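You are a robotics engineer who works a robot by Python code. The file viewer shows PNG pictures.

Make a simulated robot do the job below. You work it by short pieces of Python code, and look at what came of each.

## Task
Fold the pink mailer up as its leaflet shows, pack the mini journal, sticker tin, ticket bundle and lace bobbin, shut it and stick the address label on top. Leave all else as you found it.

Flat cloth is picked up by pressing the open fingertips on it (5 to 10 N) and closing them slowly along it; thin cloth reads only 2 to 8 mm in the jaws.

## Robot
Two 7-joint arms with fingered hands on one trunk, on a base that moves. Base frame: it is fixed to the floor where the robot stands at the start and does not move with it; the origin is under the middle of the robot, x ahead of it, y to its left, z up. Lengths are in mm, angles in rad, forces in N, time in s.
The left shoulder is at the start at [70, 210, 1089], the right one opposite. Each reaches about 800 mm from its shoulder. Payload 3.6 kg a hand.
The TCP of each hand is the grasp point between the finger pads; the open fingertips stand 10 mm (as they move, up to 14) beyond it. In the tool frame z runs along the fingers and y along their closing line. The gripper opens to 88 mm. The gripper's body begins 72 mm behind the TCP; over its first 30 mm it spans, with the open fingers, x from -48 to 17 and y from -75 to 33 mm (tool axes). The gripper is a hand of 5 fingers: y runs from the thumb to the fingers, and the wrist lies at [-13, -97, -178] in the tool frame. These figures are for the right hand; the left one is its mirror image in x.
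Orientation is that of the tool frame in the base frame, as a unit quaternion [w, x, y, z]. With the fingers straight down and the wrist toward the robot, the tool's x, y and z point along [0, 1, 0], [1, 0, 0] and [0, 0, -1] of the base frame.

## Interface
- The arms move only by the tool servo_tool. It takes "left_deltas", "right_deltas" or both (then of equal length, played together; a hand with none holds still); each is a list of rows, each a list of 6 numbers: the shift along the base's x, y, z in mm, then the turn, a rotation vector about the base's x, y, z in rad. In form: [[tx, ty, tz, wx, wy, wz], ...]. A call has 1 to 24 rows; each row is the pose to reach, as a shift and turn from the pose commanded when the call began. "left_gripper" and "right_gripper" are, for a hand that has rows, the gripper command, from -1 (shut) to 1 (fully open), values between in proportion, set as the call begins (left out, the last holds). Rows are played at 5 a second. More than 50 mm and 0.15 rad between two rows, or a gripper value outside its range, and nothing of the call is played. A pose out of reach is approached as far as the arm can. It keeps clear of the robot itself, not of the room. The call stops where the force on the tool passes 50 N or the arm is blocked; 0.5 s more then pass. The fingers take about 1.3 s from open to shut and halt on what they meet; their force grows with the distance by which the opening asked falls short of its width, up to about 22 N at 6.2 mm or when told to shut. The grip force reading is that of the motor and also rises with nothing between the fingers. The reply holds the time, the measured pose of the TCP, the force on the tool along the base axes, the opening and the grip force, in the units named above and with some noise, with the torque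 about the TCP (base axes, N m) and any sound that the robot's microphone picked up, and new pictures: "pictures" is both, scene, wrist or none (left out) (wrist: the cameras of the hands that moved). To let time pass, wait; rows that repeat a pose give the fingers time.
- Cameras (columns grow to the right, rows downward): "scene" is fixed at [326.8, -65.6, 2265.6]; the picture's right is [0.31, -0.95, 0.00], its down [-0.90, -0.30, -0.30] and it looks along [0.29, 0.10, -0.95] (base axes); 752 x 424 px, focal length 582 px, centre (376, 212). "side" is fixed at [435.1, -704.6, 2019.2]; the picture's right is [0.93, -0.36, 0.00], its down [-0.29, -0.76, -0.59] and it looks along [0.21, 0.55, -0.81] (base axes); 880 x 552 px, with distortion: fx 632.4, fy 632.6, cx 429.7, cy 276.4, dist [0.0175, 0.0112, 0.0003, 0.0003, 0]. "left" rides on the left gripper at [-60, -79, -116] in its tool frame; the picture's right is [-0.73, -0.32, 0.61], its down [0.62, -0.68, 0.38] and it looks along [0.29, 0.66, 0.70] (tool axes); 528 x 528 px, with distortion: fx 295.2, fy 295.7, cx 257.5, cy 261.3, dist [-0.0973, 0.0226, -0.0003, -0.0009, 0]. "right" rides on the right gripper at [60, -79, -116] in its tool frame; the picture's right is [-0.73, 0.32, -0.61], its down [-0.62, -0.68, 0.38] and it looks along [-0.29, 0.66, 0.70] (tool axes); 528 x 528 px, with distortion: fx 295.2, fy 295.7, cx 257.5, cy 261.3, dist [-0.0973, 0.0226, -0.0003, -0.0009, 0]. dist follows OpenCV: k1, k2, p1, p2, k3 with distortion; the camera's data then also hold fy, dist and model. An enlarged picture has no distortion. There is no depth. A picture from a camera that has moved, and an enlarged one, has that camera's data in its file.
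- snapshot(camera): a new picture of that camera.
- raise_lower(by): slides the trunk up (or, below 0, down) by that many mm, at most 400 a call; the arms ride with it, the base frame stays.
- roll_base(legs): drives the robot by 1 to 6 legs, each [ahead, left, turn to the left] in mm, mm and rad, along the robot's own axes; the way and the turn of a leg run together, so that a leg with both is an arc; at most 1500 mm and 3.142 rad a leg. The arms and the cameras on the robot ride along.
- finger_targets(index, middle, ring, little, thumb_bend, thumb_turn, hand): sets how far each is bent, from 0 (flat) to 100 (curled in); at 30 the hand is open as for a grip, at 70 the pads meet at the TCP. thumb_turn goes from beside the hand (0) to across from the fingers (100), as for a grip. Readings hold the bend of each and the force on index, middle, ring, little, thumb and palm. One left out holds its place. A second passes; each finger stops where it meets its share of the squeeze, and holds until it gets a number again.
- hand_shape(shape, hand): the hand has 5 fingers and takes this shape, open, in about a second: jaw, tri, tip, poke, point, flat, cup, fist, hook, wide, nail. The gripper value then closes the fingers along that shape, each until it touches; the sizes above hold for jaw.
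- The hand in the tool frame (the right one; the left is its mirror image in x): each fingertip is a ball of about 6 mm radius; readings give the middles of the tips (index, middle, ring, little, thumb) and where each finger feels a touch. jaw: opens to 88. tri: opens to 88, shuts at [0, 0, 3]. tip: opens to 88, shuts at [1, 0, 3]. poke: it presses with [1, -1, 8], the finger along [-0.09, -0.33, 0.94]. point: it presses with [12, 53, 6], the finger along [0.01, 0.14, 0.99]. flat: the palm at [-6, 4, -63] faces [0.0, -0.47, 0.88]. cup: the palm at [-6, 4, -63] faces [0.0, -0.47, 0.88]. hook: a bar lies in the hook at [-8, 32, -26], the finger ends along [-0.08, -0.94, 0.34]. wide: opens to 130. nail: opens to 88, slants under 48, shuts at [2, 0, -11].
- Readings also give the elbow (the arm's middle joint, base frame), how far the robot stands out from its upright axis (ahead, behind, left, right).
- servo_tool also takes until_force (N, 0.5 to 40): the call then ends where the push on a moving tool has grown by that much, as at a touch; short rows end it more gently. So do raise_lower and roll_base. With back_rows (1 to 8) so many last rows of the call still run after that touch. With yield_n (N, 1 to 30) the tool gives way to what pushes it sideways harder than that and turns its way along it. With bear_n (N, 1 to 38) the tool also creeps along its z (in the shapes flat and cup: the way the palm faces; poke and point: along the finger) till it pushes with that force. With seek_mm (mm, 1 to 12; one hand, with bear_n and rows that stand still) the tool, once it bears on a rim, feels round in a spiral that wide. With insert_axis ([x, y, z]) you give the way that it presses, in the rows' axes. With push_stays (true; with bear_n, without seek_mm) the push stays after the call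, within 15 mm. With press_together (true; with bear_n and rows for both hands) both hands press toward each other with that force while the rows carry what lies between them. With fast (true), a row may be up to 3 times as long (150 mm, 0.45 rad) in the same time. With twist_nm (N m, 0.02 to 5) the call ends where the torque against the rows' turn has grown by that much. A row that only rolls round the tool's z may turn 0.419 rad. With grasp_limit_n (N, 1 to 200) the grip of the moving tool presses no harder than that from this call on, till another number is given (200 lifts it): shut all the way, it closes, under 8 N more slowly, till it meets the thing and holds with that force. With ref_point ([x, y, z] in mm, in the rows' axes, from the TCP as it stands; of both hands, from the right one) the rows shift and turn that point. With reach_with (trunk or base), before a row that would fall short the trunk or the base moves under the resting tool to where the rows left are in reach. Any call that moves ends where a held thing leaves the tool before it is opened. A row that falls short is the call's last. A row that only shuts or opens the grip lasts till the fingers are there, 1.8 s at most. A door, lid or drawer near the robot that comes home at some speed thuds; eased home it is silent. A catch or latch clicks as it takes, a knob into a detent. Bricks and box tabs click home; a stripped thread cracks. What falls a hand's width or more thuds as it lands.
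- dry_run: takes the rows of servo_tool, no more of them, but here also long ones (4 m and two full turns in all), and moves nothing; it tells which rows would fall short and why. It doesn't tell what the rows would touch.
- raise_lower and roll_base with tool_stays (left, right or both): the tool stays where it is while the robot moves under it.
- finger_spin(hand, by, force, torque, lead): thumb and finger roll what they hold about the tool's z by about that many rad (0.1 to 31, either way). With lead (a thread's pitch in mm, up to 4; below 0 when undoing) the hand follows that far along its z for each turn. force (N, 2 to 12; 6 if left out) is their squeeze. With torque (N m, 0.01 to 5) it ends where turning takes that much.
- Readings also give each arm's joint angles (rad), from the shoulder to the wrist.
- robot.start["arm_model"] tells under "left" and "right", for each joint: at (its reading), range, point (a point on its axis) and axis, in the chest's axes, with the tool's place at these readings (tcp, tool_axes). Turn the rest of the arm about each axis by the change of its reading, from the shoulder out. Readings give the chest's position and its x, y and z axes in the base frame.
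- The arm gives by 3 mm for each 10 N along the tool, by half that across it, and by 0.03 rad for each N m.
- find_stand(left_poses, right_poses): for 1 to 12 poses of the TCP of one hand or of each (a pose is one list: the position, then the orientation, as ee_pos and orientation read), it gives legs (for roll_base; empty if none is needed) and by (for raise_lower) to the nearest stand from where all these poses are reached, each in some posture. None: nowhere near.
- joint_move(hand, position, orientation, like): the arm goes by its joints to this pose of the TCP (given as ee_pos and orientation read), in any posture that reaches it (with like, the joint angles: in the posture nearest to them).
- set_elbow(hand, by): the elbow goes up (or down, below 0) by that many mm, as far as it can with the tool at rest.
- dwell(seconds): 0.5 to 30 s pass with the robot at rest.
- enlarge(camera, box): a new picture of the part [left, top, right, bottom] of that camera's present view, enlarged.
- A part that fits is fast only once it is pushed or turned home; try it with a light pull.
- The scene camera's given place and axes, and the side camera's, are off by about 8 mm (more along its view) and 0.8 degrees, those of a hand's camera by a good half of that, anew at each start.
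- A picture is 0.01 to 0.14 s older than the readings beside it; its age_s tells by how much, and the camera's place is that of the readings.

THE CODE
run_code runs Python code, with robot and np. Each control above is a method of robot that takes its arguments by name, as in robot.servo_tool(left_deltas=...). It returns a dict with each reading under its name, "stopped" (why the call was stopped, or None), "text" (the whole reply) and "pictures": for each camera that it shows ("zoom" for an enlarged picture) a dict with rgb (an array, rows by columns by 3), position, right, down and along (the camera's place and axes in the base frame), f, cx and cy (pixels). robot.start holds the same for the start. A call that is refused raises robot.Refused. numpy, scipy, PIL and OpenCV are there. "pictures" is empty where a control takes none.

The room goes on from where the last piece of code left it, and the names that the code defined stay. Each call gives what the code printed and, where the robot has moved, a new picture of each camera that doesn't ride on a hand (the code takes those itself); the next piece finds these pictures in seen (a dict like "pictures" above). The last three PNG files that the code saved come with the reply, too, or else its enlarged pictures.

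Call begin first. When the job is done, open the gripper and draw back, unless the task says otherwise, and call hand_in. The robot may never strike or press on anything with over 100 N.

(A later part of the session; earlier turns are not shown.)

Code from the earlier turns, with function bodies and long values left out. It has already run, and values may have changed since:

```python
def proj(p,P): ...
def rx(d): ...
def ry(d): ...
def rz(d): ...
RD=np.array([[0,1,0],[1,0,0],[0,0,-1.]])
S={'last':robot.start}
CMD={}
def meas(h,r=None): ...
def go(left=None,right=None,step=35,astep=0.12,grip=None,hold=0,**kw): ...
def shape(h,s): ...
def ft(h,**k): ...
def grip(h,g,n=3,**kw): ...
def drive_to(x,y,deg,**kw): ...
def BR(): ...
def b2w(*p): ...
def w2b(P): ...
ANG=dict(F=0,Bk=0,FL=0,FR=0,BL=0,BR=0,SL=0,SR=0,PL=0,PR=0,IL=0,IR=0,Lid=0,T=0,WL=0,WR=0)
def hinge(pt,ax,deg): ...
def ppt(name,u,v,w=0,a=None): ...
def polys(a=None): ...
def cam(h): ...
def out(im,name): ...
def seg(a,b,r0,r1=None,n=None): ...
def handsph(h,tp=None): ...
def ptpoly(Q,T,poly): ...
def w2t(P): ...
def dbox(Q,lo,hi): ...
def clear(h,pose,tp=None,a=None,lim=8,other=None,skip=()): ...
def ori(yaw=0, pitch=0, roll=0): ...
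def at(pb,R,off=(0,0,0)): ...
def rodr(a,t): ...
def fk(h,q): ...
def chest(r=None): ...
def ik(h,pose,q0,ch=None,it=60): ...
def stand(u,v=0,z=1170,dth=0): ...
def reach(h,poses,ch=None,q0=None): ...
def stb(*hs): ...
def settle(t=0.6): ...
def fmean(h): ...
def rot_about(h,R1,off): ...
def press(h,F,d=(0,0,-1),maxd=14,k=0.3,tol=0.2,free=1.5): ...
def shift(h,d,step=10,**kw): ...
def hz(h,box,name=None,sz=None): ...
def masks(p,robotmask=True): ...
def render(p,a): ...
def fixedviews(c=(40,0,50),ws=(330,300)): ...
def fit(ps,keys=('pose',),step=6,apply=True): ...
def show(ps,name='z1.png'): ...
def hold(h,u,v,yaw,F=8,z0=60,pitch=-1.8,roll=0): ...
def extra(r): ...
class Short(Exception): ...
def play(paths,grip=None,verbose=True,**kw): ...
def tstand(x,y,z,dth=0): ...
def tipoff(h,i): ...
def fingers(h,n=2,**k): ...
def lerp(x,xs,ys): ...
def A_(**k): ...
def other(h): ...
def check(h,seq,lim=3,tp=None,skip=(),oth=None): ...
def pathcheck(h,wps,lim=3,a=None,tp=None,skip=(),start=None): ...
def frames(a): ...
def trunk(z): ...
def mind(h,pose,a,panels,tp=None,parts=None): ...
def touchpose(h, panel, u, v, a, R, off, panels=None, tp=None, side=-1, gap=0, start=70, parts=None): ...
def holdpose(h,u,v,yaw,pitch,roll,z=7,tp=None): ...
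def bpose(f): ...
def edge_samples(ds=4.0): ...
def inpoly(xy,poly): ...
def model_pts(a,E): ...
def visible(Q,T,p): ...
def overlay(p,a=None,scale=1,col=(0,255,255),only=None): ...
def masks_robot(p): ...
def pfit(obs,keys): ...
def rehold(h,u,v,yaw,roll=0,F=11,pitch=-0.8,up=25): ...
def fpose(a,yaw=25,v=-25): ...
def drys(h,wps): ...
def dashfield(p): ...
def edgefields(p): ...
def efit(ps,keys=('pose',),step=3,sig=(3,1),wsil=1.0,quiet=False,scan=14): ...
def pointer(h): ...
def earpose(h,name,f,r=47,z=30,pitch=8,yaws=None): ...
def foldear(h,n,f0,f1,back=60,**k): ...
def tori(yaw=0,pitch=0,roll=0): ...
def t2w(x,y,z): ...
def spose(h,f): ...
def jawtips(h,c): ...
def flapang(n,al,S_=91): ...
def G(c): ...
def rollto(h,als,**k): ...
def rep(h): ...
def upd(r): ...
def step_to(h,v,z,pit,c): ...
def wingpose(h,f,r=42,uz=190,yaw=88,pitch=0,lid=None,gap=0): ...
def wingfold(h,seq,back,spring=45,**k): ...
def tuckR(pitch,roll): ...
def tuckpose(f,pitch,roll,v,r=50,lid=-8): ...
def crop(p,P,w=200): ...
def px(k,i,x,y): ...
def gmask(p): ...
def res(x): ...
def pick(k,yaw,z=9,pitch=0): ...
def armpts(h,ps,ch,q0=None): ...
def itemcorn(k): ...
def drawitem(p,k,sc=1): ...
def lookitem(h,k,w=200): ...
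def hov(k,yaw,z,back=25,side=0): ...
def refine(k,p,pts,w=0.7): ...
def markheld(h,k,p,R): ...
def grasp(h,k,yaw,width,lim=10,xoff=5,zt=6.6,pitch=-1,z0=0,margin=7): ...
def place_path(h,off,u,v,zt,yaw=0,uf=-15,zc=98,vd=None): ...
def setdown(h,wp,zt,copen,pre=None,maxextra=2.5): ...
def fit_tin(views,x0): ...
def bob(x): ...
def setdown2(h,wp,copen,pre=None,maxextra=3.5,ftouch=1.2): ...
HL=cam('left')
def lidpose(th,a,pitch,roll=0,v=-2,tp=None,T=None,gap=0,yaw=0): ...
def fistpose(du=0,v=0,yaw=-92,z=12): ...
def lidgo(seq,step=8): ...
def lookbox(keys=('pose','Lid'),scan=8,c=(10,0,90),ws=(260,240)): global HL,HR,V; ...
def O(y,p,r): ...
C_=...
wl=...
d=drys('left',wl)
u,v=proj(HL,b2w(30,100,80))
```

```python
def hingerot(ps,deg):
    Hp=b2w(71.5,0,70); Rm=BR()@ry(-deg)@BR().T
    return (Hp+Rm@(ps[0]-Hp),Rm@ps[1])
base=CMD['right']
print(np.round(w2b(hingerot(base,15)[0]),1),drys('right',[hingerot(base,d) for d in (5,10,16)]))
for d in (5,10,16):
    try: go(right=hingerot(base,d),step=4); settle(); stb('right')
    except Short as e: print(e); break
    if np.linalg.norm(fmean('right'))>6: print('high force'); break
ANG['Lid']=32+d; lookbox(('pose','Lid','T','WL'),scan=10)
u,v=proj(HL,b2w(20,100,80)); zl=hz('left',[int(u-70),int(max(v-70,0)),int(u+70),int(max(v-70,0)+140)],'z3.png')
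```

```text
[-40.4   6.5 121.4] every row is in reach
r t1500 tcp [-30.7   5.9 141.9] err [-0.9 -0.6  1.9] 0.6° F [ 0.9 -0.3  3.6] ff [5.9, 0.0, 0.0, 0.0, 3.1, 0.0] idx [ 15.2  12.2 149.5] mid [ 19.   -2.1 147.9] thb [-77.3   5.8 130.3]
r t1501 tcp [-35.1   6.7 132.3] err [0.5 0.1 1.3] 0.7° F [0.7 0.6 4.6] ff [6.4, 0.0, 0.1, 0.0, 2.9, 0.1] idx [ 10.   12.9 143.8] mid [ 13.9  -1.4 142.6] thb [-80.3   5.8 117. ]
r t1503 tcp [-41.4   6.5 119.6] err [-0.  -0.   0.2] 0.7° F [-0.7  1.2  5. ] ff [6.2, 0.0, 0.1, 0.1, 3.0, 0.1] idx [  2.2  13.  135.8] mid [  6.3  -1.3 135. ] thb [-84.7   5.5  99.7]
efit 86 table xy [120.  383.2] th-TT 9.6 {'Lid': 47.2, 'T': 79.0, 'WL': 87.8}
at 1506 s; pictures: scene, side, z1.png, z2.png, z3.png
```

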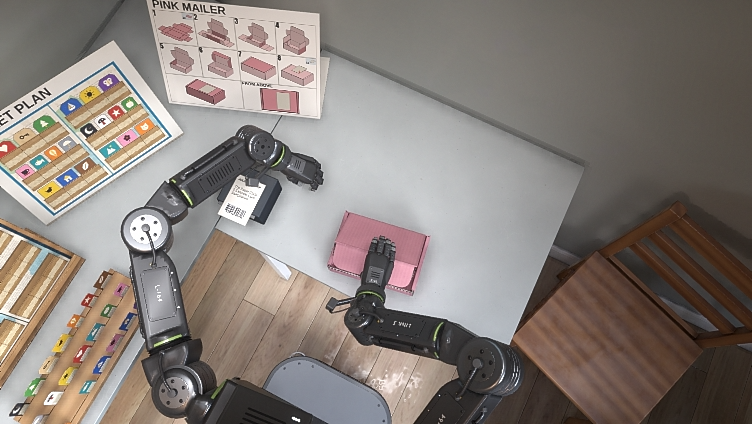

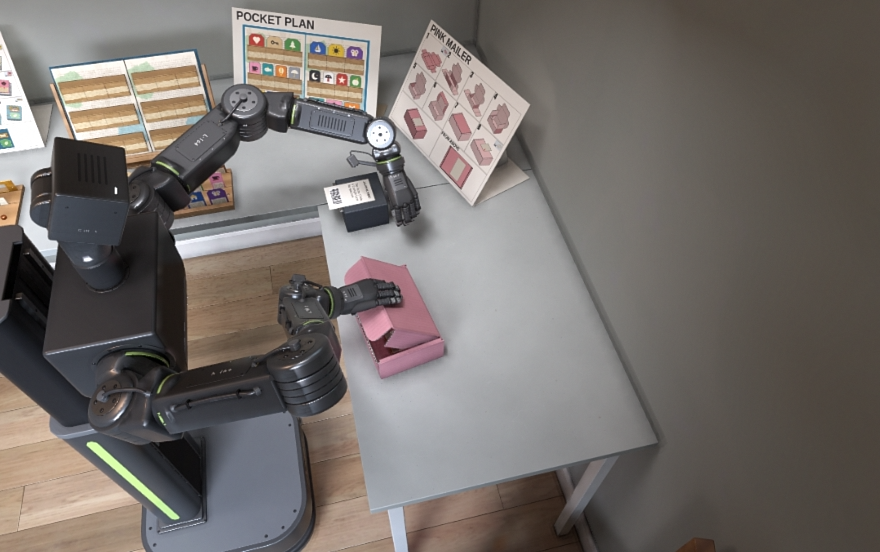

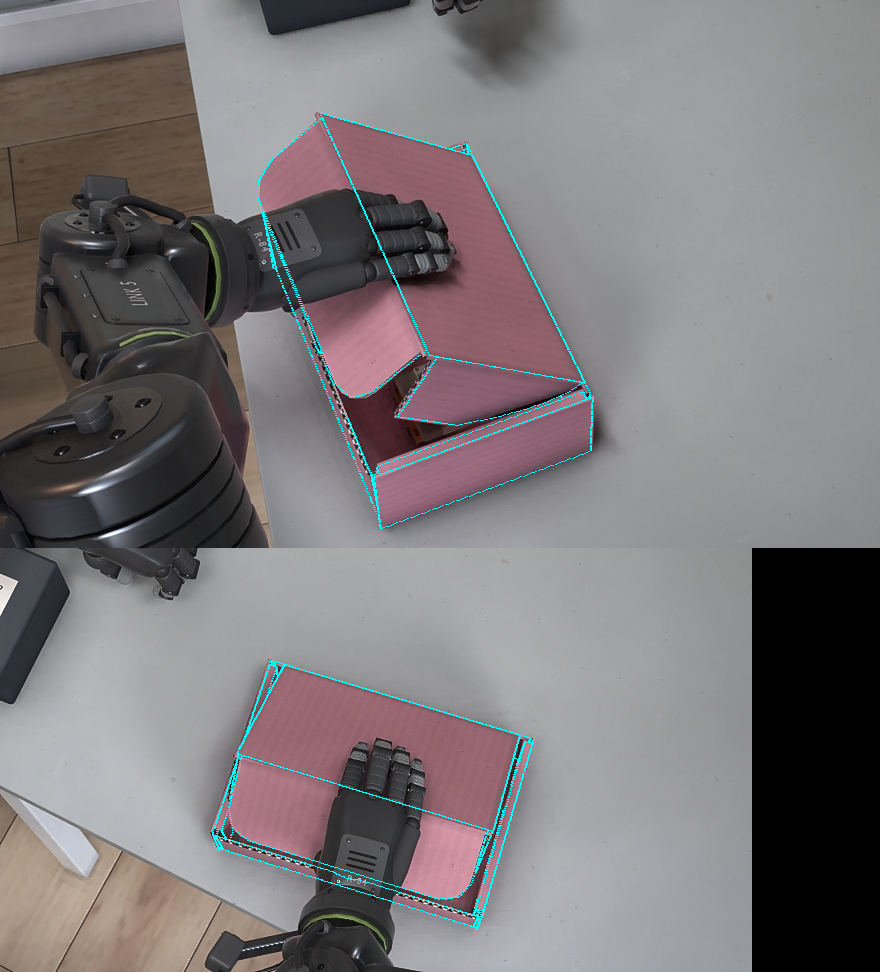

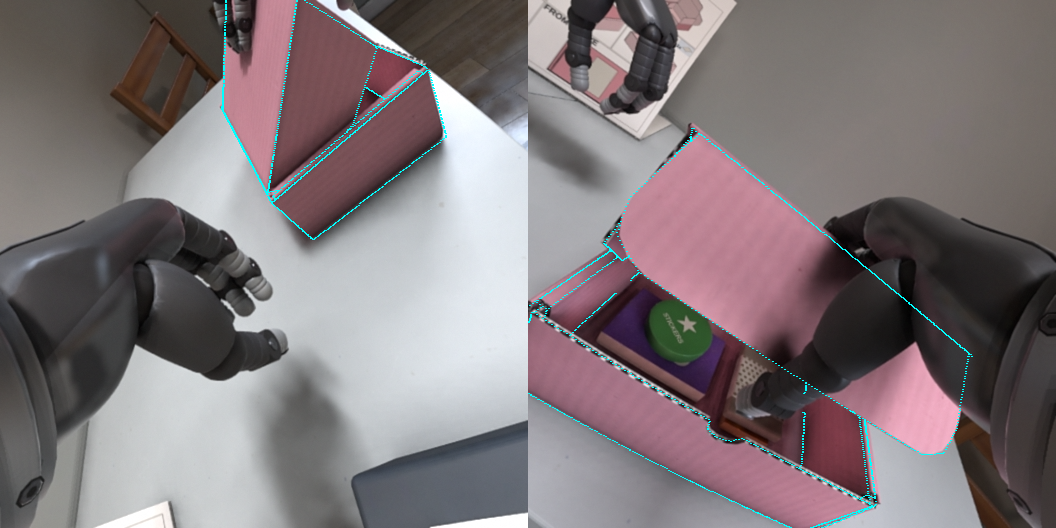

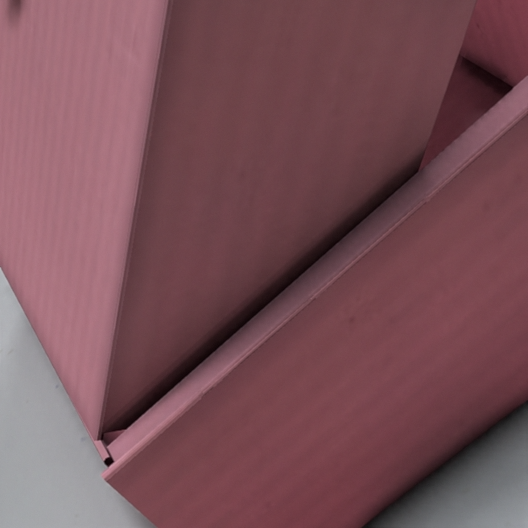

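```python
shape('left','fist'); settle()
Rf=ori(-91,0)
wl=[at((112,190,70),Rf),at((112,10,22),Rf),at((103,10,16),Rf)]
print(pathcheck('left',wl,lim=9),drys('left',wl),S['last']['left_fingertips'])
go(left=wl[:2],step=25); go(left=wl[2],step=4); settle(); stb()
for i in range(8):
    shift('left',(-1.5,0,0)); r=settle(0.6); f=fmean('left')@BR()[:,0]; ff=r['left_finger forces']
    print(np.round(w2b(meas('left')[0]),1),round(f,1),ff)
    if f>0.9 or max(ff)>0.6: break
stb(); lookbox(('pose','Lid'),scan=6)
```

```text
{'thumb-Bk': 7.2, 'thumb-Lid': 8.9} every row is in reach [[-4.9, -5.2, -48.9], [8.8, -6.2, -47.7], [20.6, -8.9, -53.1], [31.4, -8.2, -55.8], [-15.6, 15.1, -16.1]]
l t1517 tcp [104.   11.8  16. ] err [1.  1.8 0. ] 0.3° F [0.1 0.4 0. ] ff [0.0, 0.0, 0.0, 0.0, 0.1, 0.1] idx [99.1 17.3 64.9] mid [112.8  18.   63.7] thb [88.1 -2.9 32.1]
r t1517 tcp [-35.6   5.2 120.2] err [ 2.2 -1.5  0.8] 0.6° F [-0.3  1.6  3.5] ff [5.2, 0.0, 0.0, 0.0, 2.2, 0.0] idx [  6.7  11.4 135.6] mid [ 12.1  -2.9 135.5] thb [-78.5   4.7 100.1]
[102.2  12.   15.2] 0.2 [0.1, 0.0, 0.1, 0.1, 0.0, 0.1]
[101.8  10.7  16.6] 0.1 [0.0, 0.0, 0.0, 0.0, 0.1, 0.1]
[100.5  11.3  15.8] -0.1 [0.1, 0.0, 0.0, 0.0, 0.0, 0.0]
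[98.1 10.1 15.9] -0.2 [0.0, 0.1, 0.1, 0.0, 0.0, 0.0]
[97.3 10.2 14.6] 0.0 [0.0, 0.0, 0.0, 0.0, 0.1, 0.1]
[94.1 10.8 15.9] -0.3 [0.0, 0.0, 0.0, 0.0, 0.0, 0.1]
[92.7 10.8 14.4] 0.7 [0.0, 0.1, 0.0, 0.0, 0.4, 0.1]
[92.3  9.3 15.5] 1.5 [0.0, 0.0, 0.0, 0.0, 2.4, 0.1]
l t1528 tcp [92.3  9.3 15.5] err [ 1.3 -0.7 -0.5] 0.2° F [ 1.5  0.2 -0.2] ff [0.0, 0.0, 0.0, 0.0, 2.4, 0.1] idx [87.5 14.8 64.4] mid [101.2  15.5  63.2] thb [75.9 -5.9 32.9]
r t1528 tcp [-35.6   4.9 120. ] err [ 2.2 -1.8  0.6] 0.5° F [-0.4  0.2  3.4] ff [4.7, 0.0, 0.0, 0.1, 2.5, 0.0] idx [  6.7  11.  133.9] mid [ 12.1  -3.2 135.3] thb [-78.5   4.2 100.2]
efit 1667 table xy [120.2 381.8] th-TT 9.6 {'Lid': 48.5}
at 1529 s; pictures: scene, side, z1.png, z2.png
```

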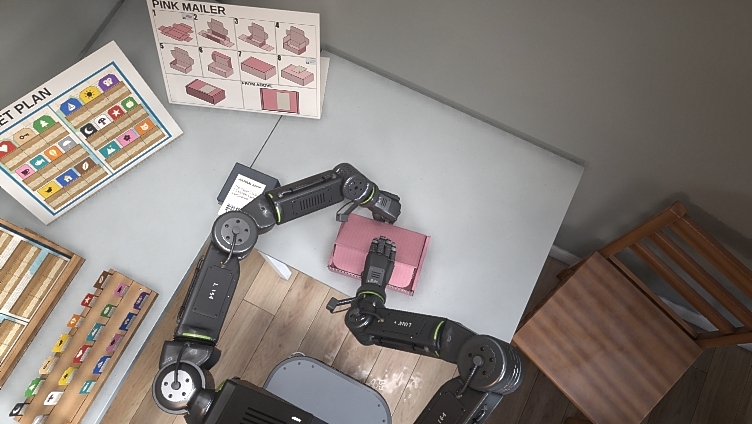

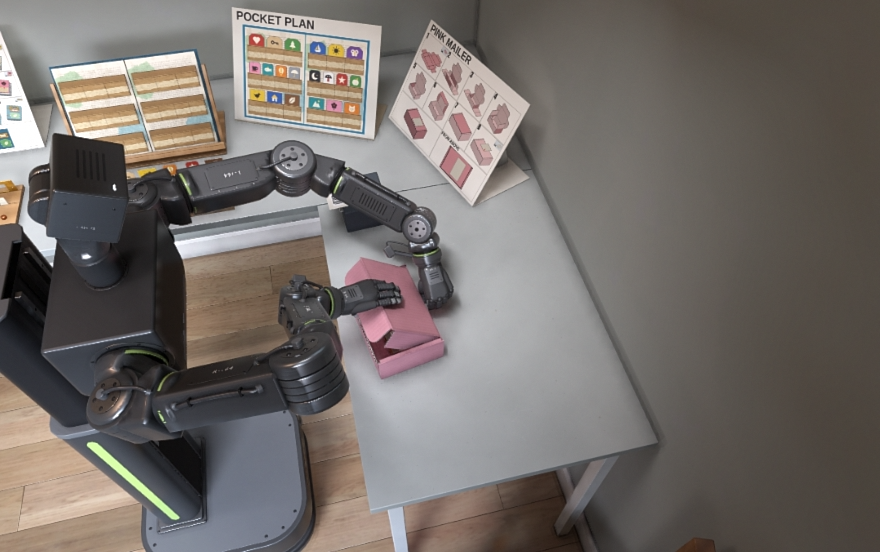

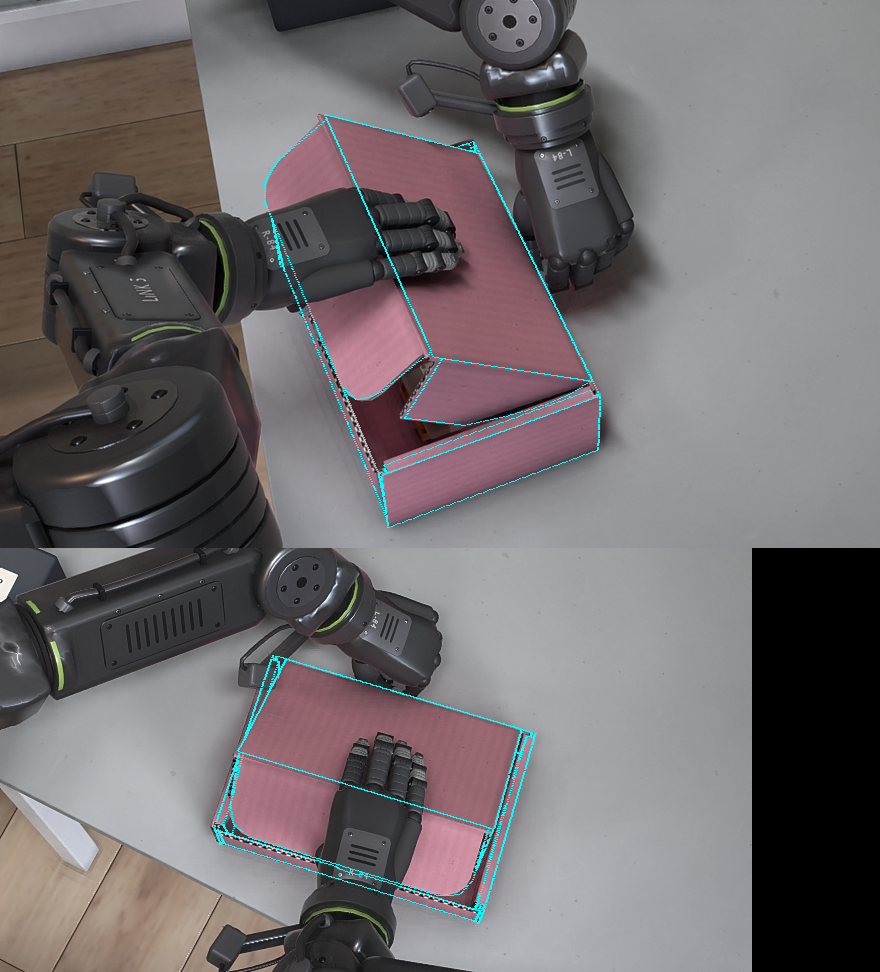

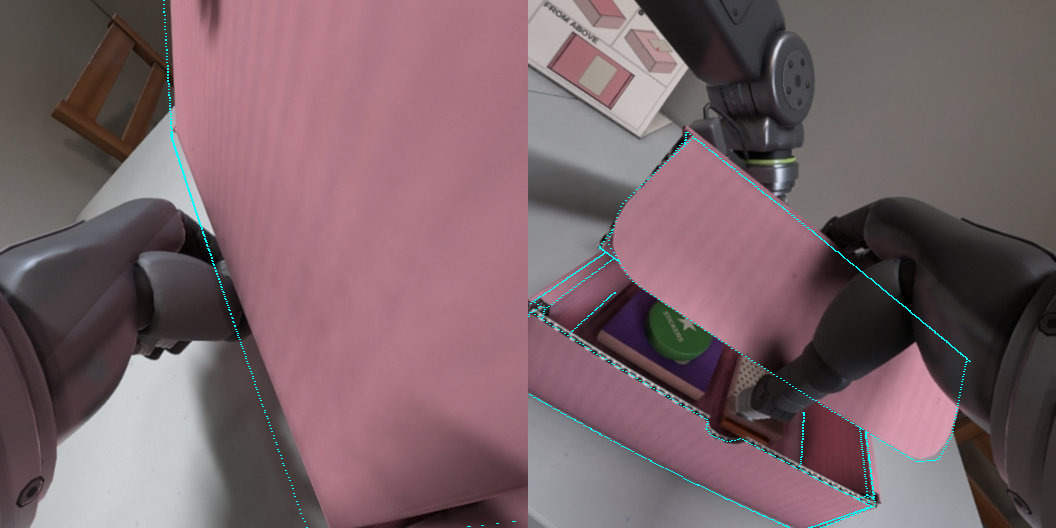

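```python
print(clear('left',meas('left'),lim=12)); print([k for k in S['last'] if k.startswith('right')])
print(S['last'].get('right_finger bends'))
shift('left',(1,0,0))
ft('right',thumb_bend=14); settle(); print(S['last']['right_fingertips']); stb()
TPW=np.array(S['last']['right_fingertips'])
off=TPW[:2].mean(0); p,R=CMD['right']; F0=p+R@off
def aboutfing(dpitch,slide,dn=0):
    th=np.radians(ANG['Lid']); e=BR()@np.array([np.sin(th),0,-np.cos(th)]); n=BR()@np.array([np.cos(th),0,np.sin(th)])
    R1=BR()@ry(dpitch)@BR().T@R; return (F0+e*slide-n*dn-R1@off,R1)
for dp in (0,8,16,24,30):
    ps=aboutfing(dp,dp/6); print(dp,np.round(w2b(ps[0]+ps[1]@TPW[4]),1),clear('right',ps,lim=9,other=other('right')))
print(drys('right',[aboutfing(30,5)]))
```

```text
{'index-Bk': 3.0, 'index-Lid': 3.0, 'thumb-Bk': -4.0, 'thumb-Lid': -1.7, 'palm-Bk': 9.4, 'palm-Lid': 9.0, 'cam-Lid': 4.2, 'cam-WL': 4.7}
['right_ee_pos', 'right_orientation', 'right_force', 'right_mean force', 'right_torque', 'right_finger_gap', 'right_finger_force', 'right_shape', 'right_bend', 'right_finger forces', 'right_fingertips', 'right_touch', 'right_joint angles', 'right_elbow']
None
[[4.7, 45.5, 3.4], [-9.2, 49.7, 4.0], [-22.6, 51.6, 0.4], [-35.7, 48.2, -17.2], [1.1, -62.7, -5.0]]
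l t1534 tcp [92.7 10.9 15.7] err [ 0.6 -0.6 -0.3] 0.3° F [-0.  -0.1  0. ] ff [0.0, 0.0, 0.1, 0.0, 0.0, 0.0] idx [87.8 16.4 64.6] mid [101.5  17.1  63.4] thb [76.3 -4.1 31.7]
r t1534 tcp [-37.    6.6 117.8] err [ 0.7 -1.5 -1.6] 0.1° F [ 0.1 -0.2  0.9] ff [1.1, 0.0, 0.1, 0.0, 0.6, 0.0] idx [  5.9  12.2 132.9] mid [ 10.7  -1.5 132.7] thb [-96.7   6.4  98. ]
0 [-97.4   7.8  99.6] {'index-Lid': -5.3, 'index-T': 5.4, 'middle-Lid': -2.2, 'ring-Lid': 0.6, 'ring-T': 6.1, 'little-Lid': 4.3, 'little-T': 4.3}
8 [-100.3    7.8  113.7] {'index-Lid': -5.0, 'middle-Lid': -2.4, 'ring-Lid': 0.5, 'little-Lid': 6.5}
16 [-101.     7.8  128.2] {'index-Lid': -4.7, 'middle-Lid': -2.7, 'ring-Lid': 0.3, 'little-Lid': 8.3}
24 [-99.5   7.8 142.7] {'index-Lid': -4.4, 'middle-Lid': -3.0, 'ring-Lid': 0.0}
30 [-97.    7.8 153.5] {'index-Lid': -4.1, 'middle-Lid': -3.2, 'ring-Lid': -0.3}
every row is in reach
at 1534 s; pictures: scene, side
```

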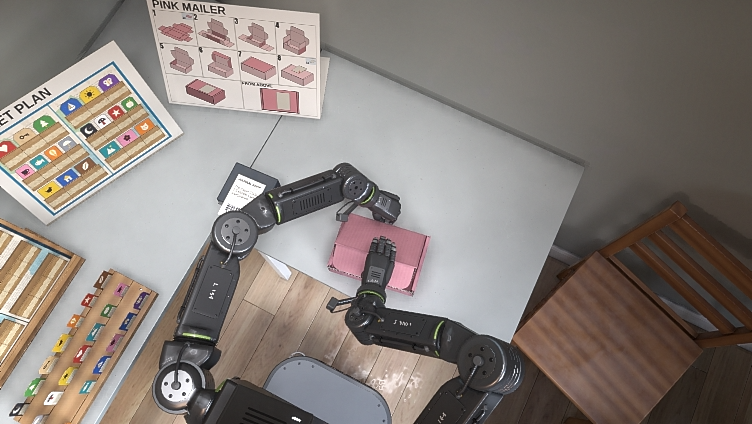

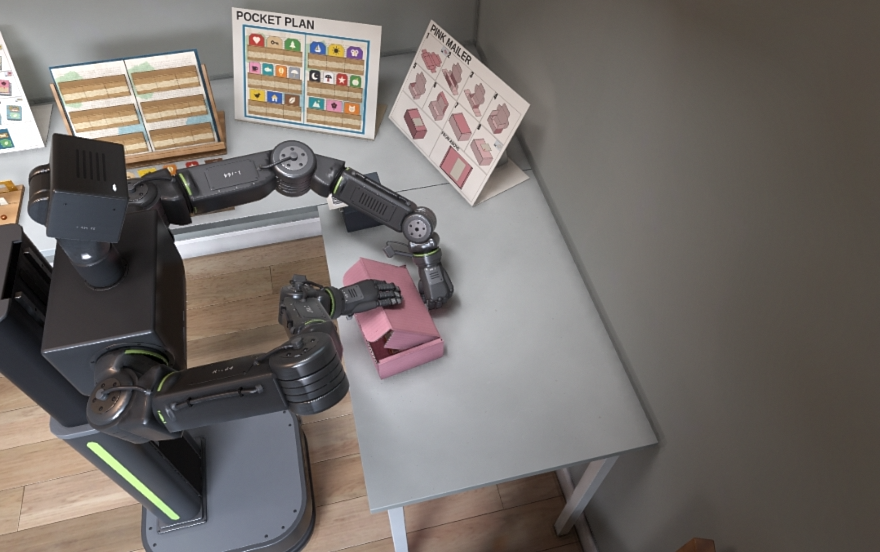

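```python
print(S['last']['right_touch'],S['last']['right_bend'])
lookbox(('pose','Lid','T'),scan=6); stb()
print(clear('right',meas('right'),lim=9))
```

```text
[[4.5, 41.2, 4.6], None, None, None, [0.8, -42.5, -25.0]] [34.0, 30.0, 30.0, 32.0, 0.0, 100.0]
efit 1664 table xy [118.8 381.9] th-TT 9.3 {'Lid': 48.5, 'T': 77.8}
l t1534 tcp [94.  11.  15.7] err [ 0.6 -0.6 -0.3] 0.3° F [-0.  -0.1  0. ] ff [0.0, 0.0, 0.1, 0.0, 0.0, 0.0] idx [89.1 16.4 64.6] mid [102.8  17.3  63.4] thb [77.7 -4.2 31.7]
r t1534 tcp [-35.7   6.  117.8] err [ 0.7 -1.5 -1.6] 0.1° F [ 0.1 -0.2  0.9] ff [1.1, 0.0, 0.1, 0.0, 0.6, 0.0] idx [  7.2  11.8 132.9] mid [ 12.1  -1.9 132.7] thb [-95.4   5.5  98. ]
{'index-Lid': -5.2, 'index-T': 5.5, 'middle-Lid': -2.0, 'ring-Lid': 0.8, 'ring-T': 6.0, 'little-Lid': 4.0, 'little-T': 4.0, 'thumb-T': 6.9}
at 1534 s; pictures: z1.png, z2.png
```

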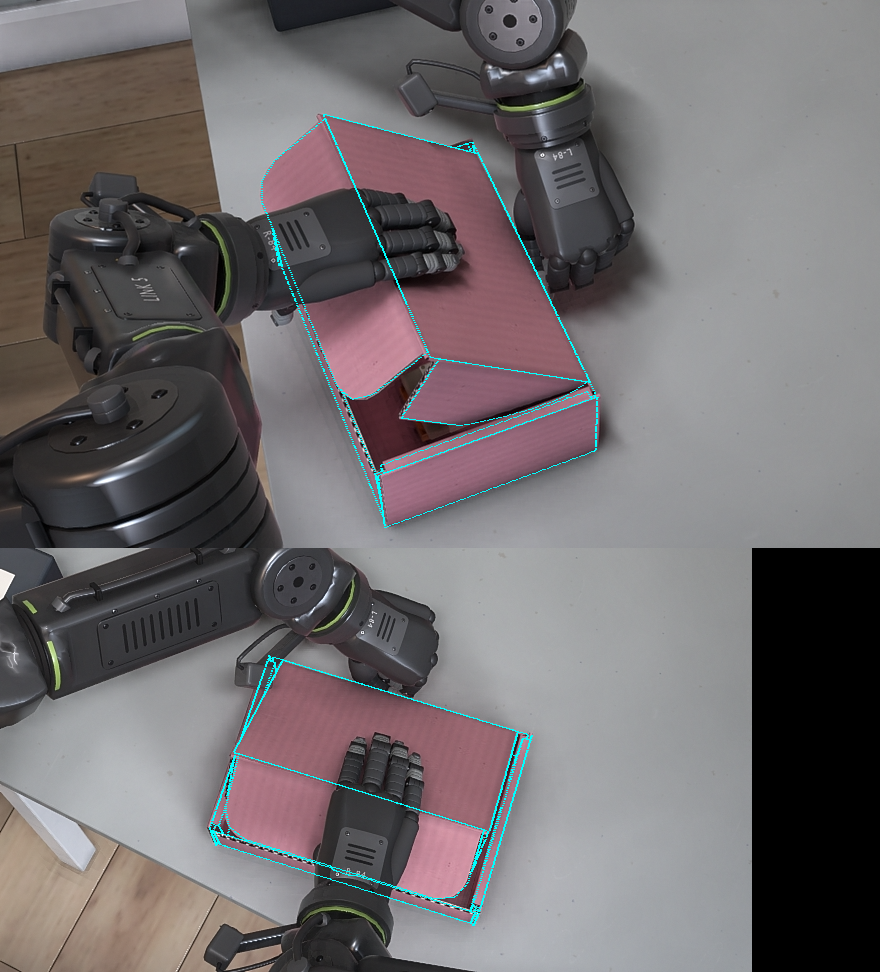

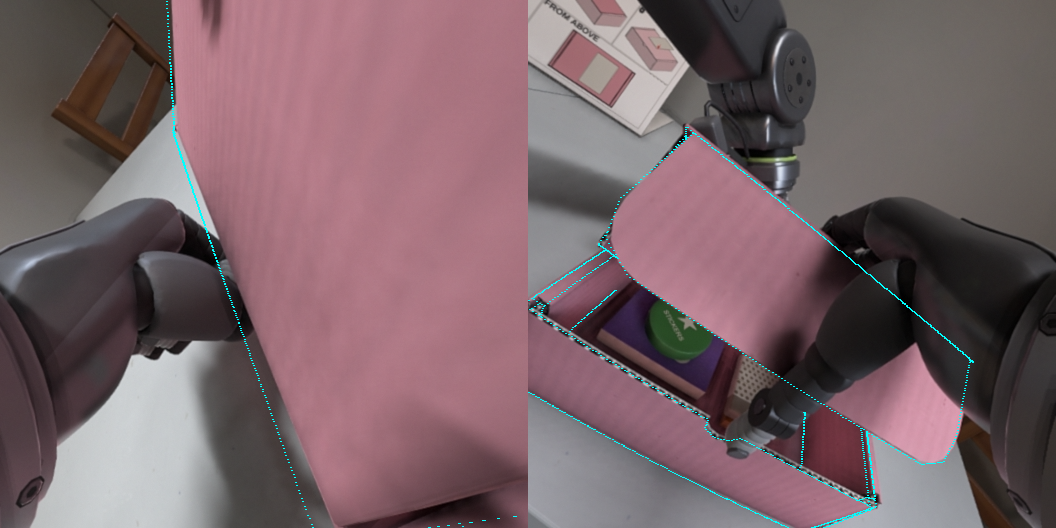

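```python
try:
    go(right=[aboutfing(dp,dp/6) for dp in (7,14,21,28)],step=6,astep=0.06); settle()
except Short as e: print(e)
stb(); print(S['last']['right_touch'])
lookbox(('pose','Lid','T'),scan=6)
```

```text
>> stopped in row 4 (right hand): the held thing left the tool; the commanded pose is now the measured one
stopped in row 4 (right hand): the held thing left the tool; the commanded pose is now the measured one
l t1535 tcp [94.1 11.  15.7] err [ 0.7 -0.6 -0.3] 0.3° F [0.1 0.8 0.1] ff [0.1, 0.0, 0.1, 0.1, 0.0, 0.0] idx [89.2 16.4 64.6] mid [102.9  17.2  63.4] thb [77.8 -4.2 31.7]
r t1535 tcp [-36.   5. 121.] err [0. 0. 0.] 0.0° F [0.8 0.6 1.3] ff [1.2, 0.1, 0.1, 0.0, 0.3, 0.0] idx [  8.3  10.7 133.8] mid [ 12.6  -2.8 132.8] thb [-97.2   4.9 105.6]
[[5.4, 41.3, 5.3], None, None, None, [1.8, -44.2, -21.9]]
efit 1628 table xy [119.1 382.7] th-TT 9.2 {'Lid': 48.5, 'T': 76.8}
at 1535 s; pictures: scene, side, z1.png, z2.png
```

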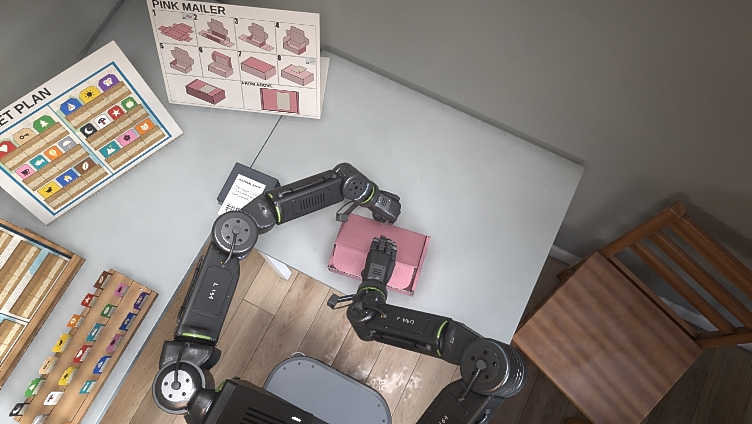

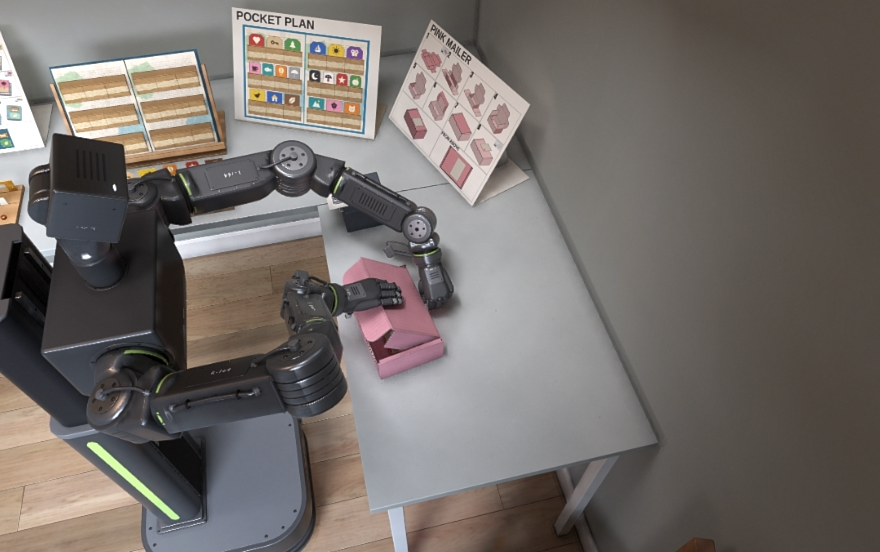

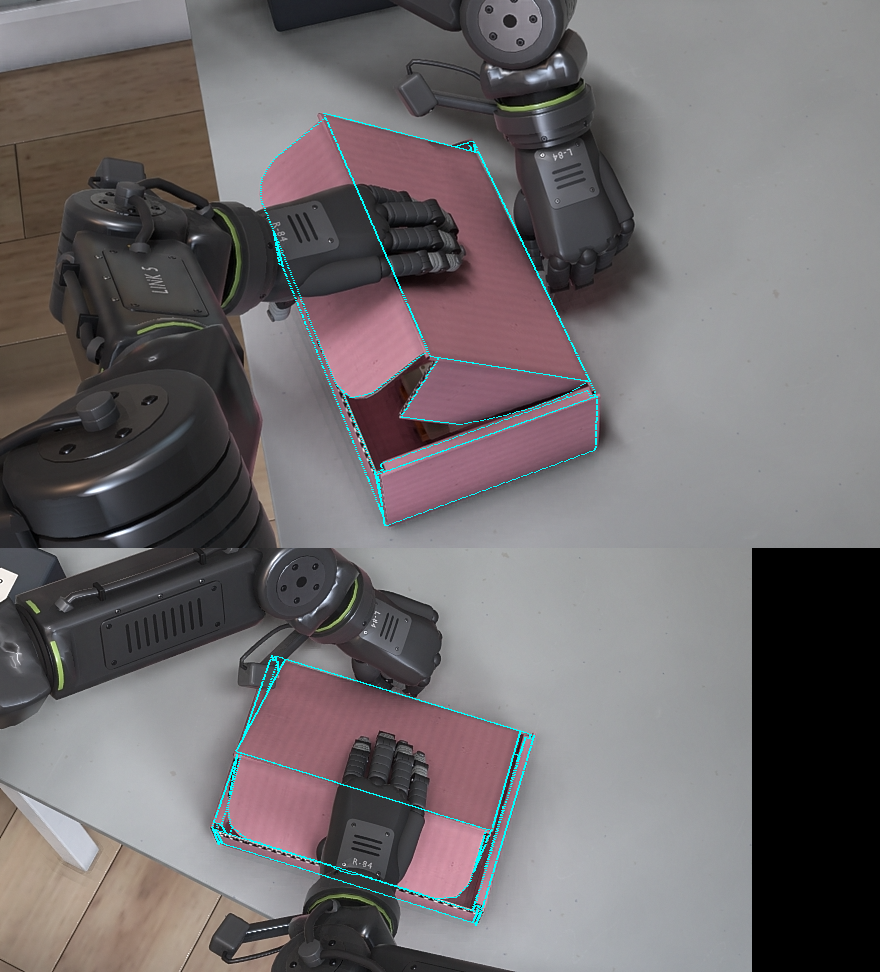

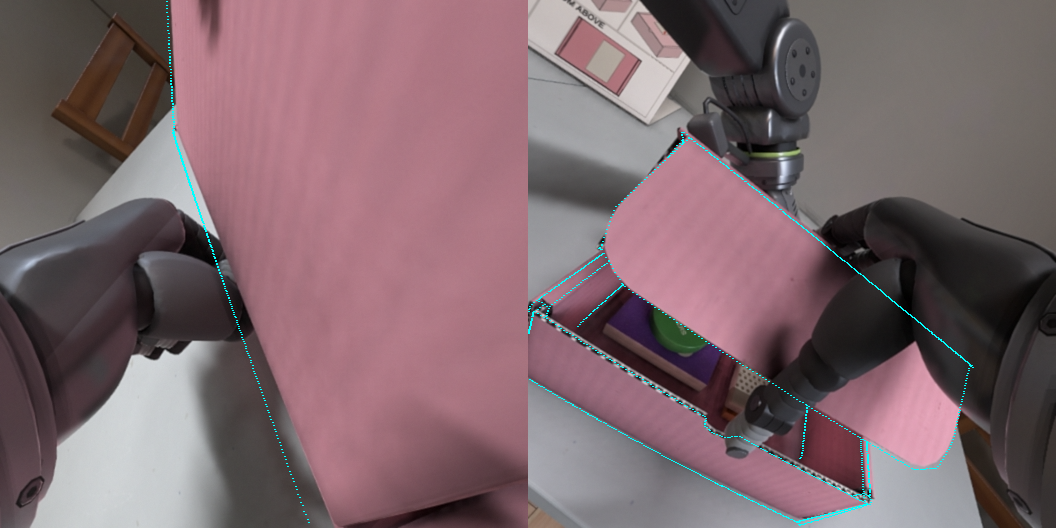

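```python
def go2(tries=4,**kw):
    for i in range(tries):
        try: return go(**kw)
        except Short as e:
            if 'held thing' not in str(e): raise
            for h in ('left','right'):
                if isinstance(kw.get(h),list): kw[h]=kw[h][-1]
for dp in (10,16,22,28): go2(right=aboutfing(dp,dp/6),step=6,astep=0.06)
settle(); stb(); print(S['last']['right_touch'])
lookbox(('pose','Lid','T'),scan=6)
```

```text
>> stopped in row 2 (right hand): the held thing left the tool; the commanded pose is now the measured one
  >> stopped in row 2 (right hand): the held thing left the tool; the commanded pose is now the measured one
l t1541 tcp [93.6 10.3 15.7] err [ 0.6 -0.7 -0.3] 0.3° F [ 0.2  0.  -0.3] ff [0.0, 0.0, 0.0, 0.0, 0.0, 0.0] idx [88.6 15.7 64.6] mid [102.3  16.6  63.4] thb [77.3 -4.9 31.7]
r t1541 tcp [-35.    7.1 139.2] err [ 0.1  0.3 -0.2] 0.1° F [ 0.4 -0.6  0.4] ff [0.8, 0.1, 0.0, 0.0, 0.1, 0.0] idx [  9.5  13.3 132.4] mid [ 14.3  -0.6 129.9] thb [-95.3   7.3 148.7]
[[4.9, 42.1, 6.5], None, None, None, None]
efit 1066 table xy [116.9 382.1] th-TT 9.0 {'Lid': 48.0, 'T': 78.8}
at 1541 s; pictures: scene, side, z1.png, z2.png
```

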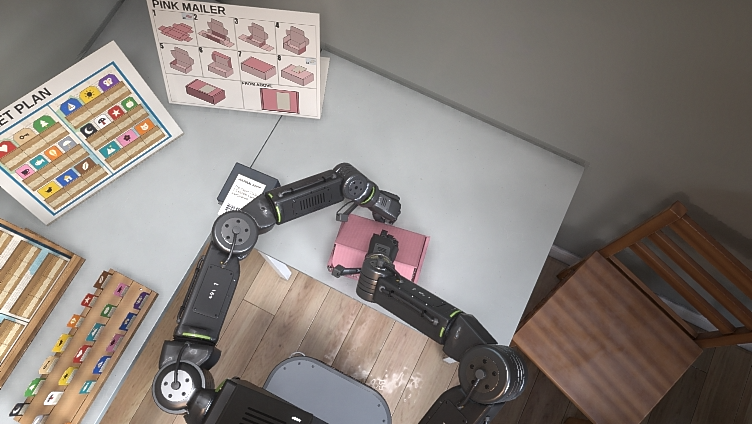

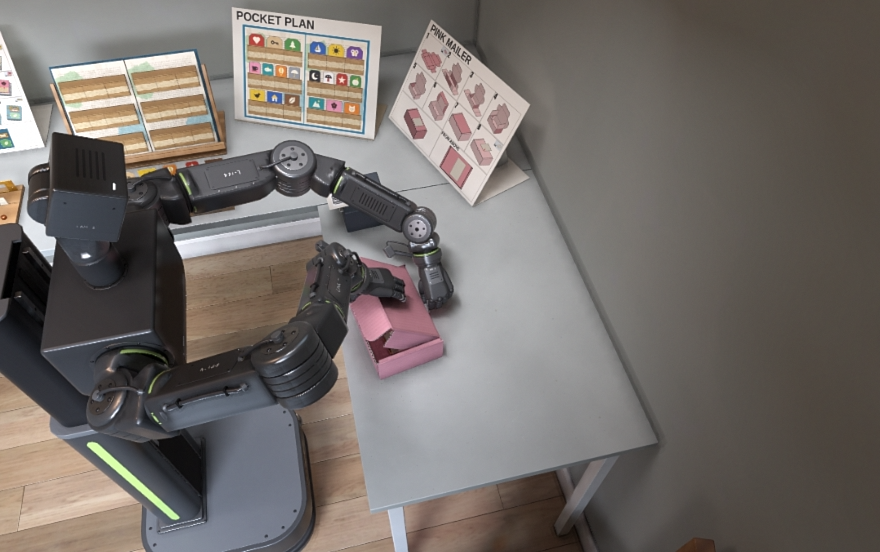

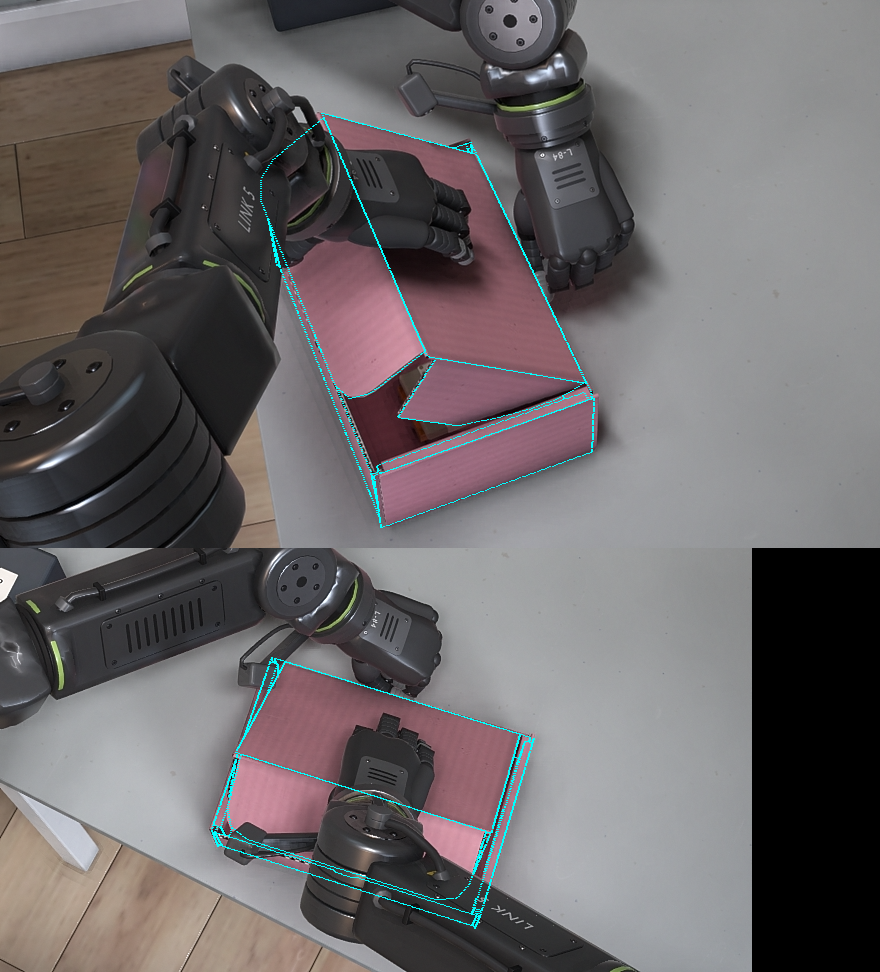

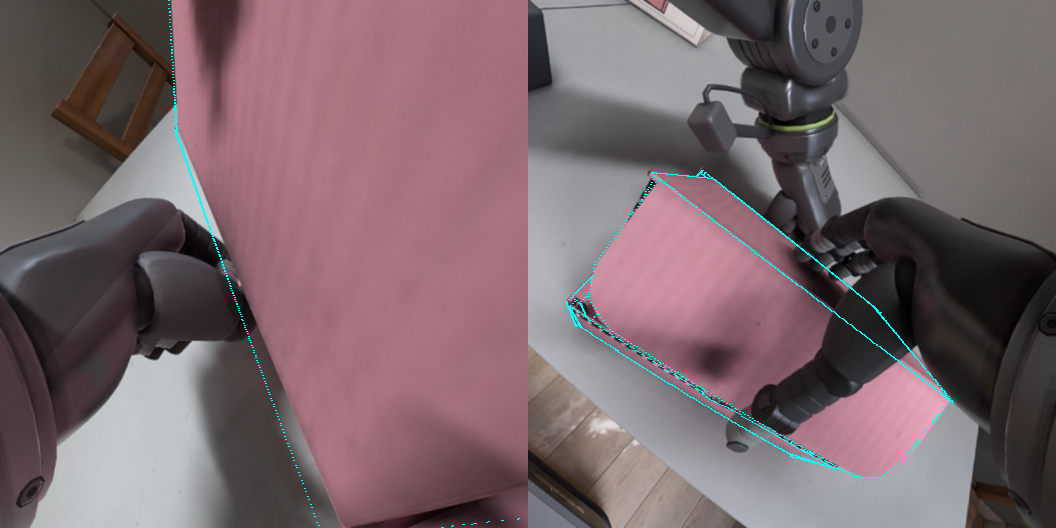

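```python
ft('right',thumb_bend=42); settle(); print(S['last']['right_fingertips'],S['last']['right_bend'],S['last']['right_touch']); stb('right')
TPI=np.array(S['last']['right_fingertips'])
from scipy.optimize import brentq
def cage(th,ph,r=44,tp=None,v=1.0,roll=6,rad=5.3,fg=0.0):
    tp=TPI if tp is None else tp
    A=A_(Lid=th,T=ph); Tb=ppt('T',281+r,v,-rad,A); L0=ppt('Lid',200,0,-rad-fg,A); n=ppt('Lid',200,0,-1,A)-ppt('Lid',200,0,0,A)
    def f(pt):
        ps=at(Tb,O(0,pt,roll),tp[4]); Q=w2b(ps[0]+tp[:3]@ps[1].T); return ((Q-L0)@n).min()
    pt=brentq(f,-50,30); return at(Tb,O(0,pt,roll),tp[4]),pt,A
for th,ph in ((48,80),(49,90),(51,98),(54,104),(58,106),(64,106),(68,105)):
    ps,pt,A=cage(th,ph); print(th,ph,np.round(w2b(ps[0]),1),round(pt,1),'tip',np.round(ppt('T',345,0,0,A),1),'idx',np.round(w2b(ps[0]+ps[1]@TPI[0]),1),{k:v for k,v in clear('right',ps,a=A,lim=4,other=other('right')).items() if 'Lid' not in k or 'palm' in k})
```

```text
[[4.9, 45.0, 3.5], [-9.2, 49.7, 4.0], [-22.6, 51.6, 0.4], [-35.7, 48.2, -17.2], [1.4, -39.8, 1.1]] [35.0, 30.0, 30.0, 32.0, 38.0, 97.0] [[5.1, 42.4, 6.5], None, None, None, [2.2, -36.4, 6.4]]
r t1543 tcp [-32.8   7.2 139.2] err [-0.   0.2 -0.2] 0.1° F [ 0.1 -0.3  1.2] ff [1.0, 0.0, 0.0, 0.1, 0.7, 0.0] idx [ 11.6  13.5 132.4] mid [ 16.5  -0.3 129.9] thb [-72.6   7.8 141.7]
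48 80 [-28.   -0.5 139.4] 7.4 tip [-80.4   0.  127.4] idx [ 16.2   4.7 130.7] {'thumb-T': -1.8}
49 90 [-24.6  -0.5 132.3] 5.1 tip [-73.8   0.  116.5] idx [ 20.    4.7 125.4] {'thumb-T': -1.8}
51 98 [-22.2  -0.5 124.9] 2.8 tip [-68.1   0.  106.1] idx [ 22.6   4.7 119.7] {'thumb-T': -1.7}
54 104 [-21.   -0.5 117.1] 0.1 tip [-63.7   0.   95.8] idx [ 24.    4.7 114.1] {'thumb-T': -1.7}
58 106 [-22.5  -0.5 109.7] -3.7 tip [-63.    0.   85.5] idx [ 22.5   4.7 109.6] {'thumb-T': -1.8}
64 106 [-26.1  -0.5  99.5] -9.7 tip [-63.8   0.   71.2] idx [ 18.8   4.7 104.2] {'thumb-T': -1.8}
68 105 [-28.6  -0.5  92.8] -13.8 tip [-64.6   0.   61.9] idx [ 15.8   4.7 100.7] {'thumb-T': -1.8}
at 1543 s; pictures: scene, side
```

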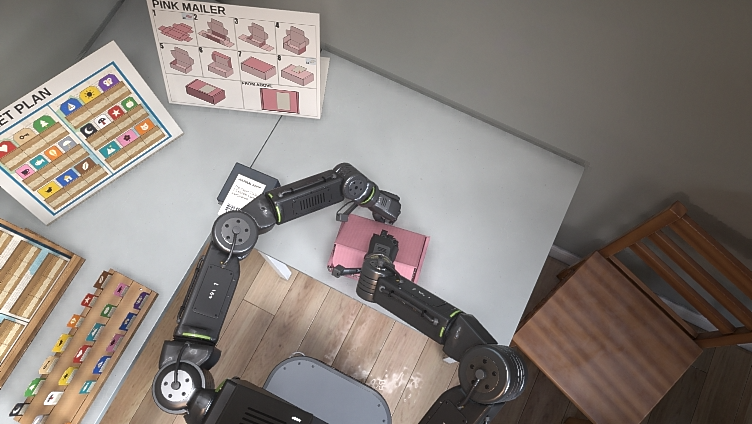

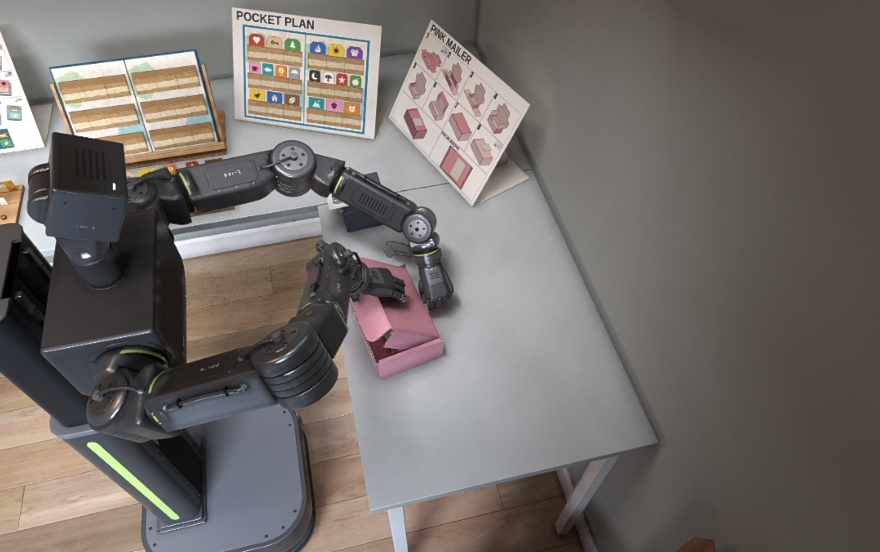

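```python
def cagego(seq,r=46,v=4):
    for th,ph in seq:
        go2(right=cage(th,ph,r=r,v=v)[0],step=4,astep=0.06)
    settle(); stb(); print(S['last']['right_touch'],S['last']['right_bend']); ANG.update(Lid=seq[-1][0],T=seq[-1][1])
cagego([(48.5,84),(49,90),(51,98),(54,104)])
lookbox(('pose','Lid','T'),scan=8); print('tip',np.round(ppt('T',345,0,0),1))
```

```text
>> stopped in row 3 (right hand): the held thing left the tool; the commanded pose is now the measured one
l t1549 tcp [95.8 11.1 15.8] err [ 0.6 -0.5 -0.2] 0.3° F [0.8 0.2 0.1] ff [0.0, 0.0, 0.0, 0.0, 0.7, 0.0] idx [90.9 16.5 64.7] mid [104.6  17.4  63.5] thb [79.6 -3.5 32.3]
r t1549 tcp [-22.2   2.  116.5] err [-0.5 -0.5  0.1] 0.2° F [-1.1  0.4  1.5] ff [1.3, 0.0, 0.0, 0.0, 1.8, 0.0] idx [ 22.4   7.8 115.6] mid [ 27.6  -6.6 112.8] thb [-71.    3.8 117.6]
[[5.7, 42.2, 7.2], None, None, None, [1.5, -43.2, 0.2]] [35.0, 30.0, 30.0, 32.0, 4.0, 96.0]
efit 1073 table xy [120.1 381.2] th-TT 9.7 {'Lid': 54.0, 'T': 92.8}
tip [-74.7   0.  101.8]
at 1549 s; pictures: scene, side, z1.png, z2.png
```

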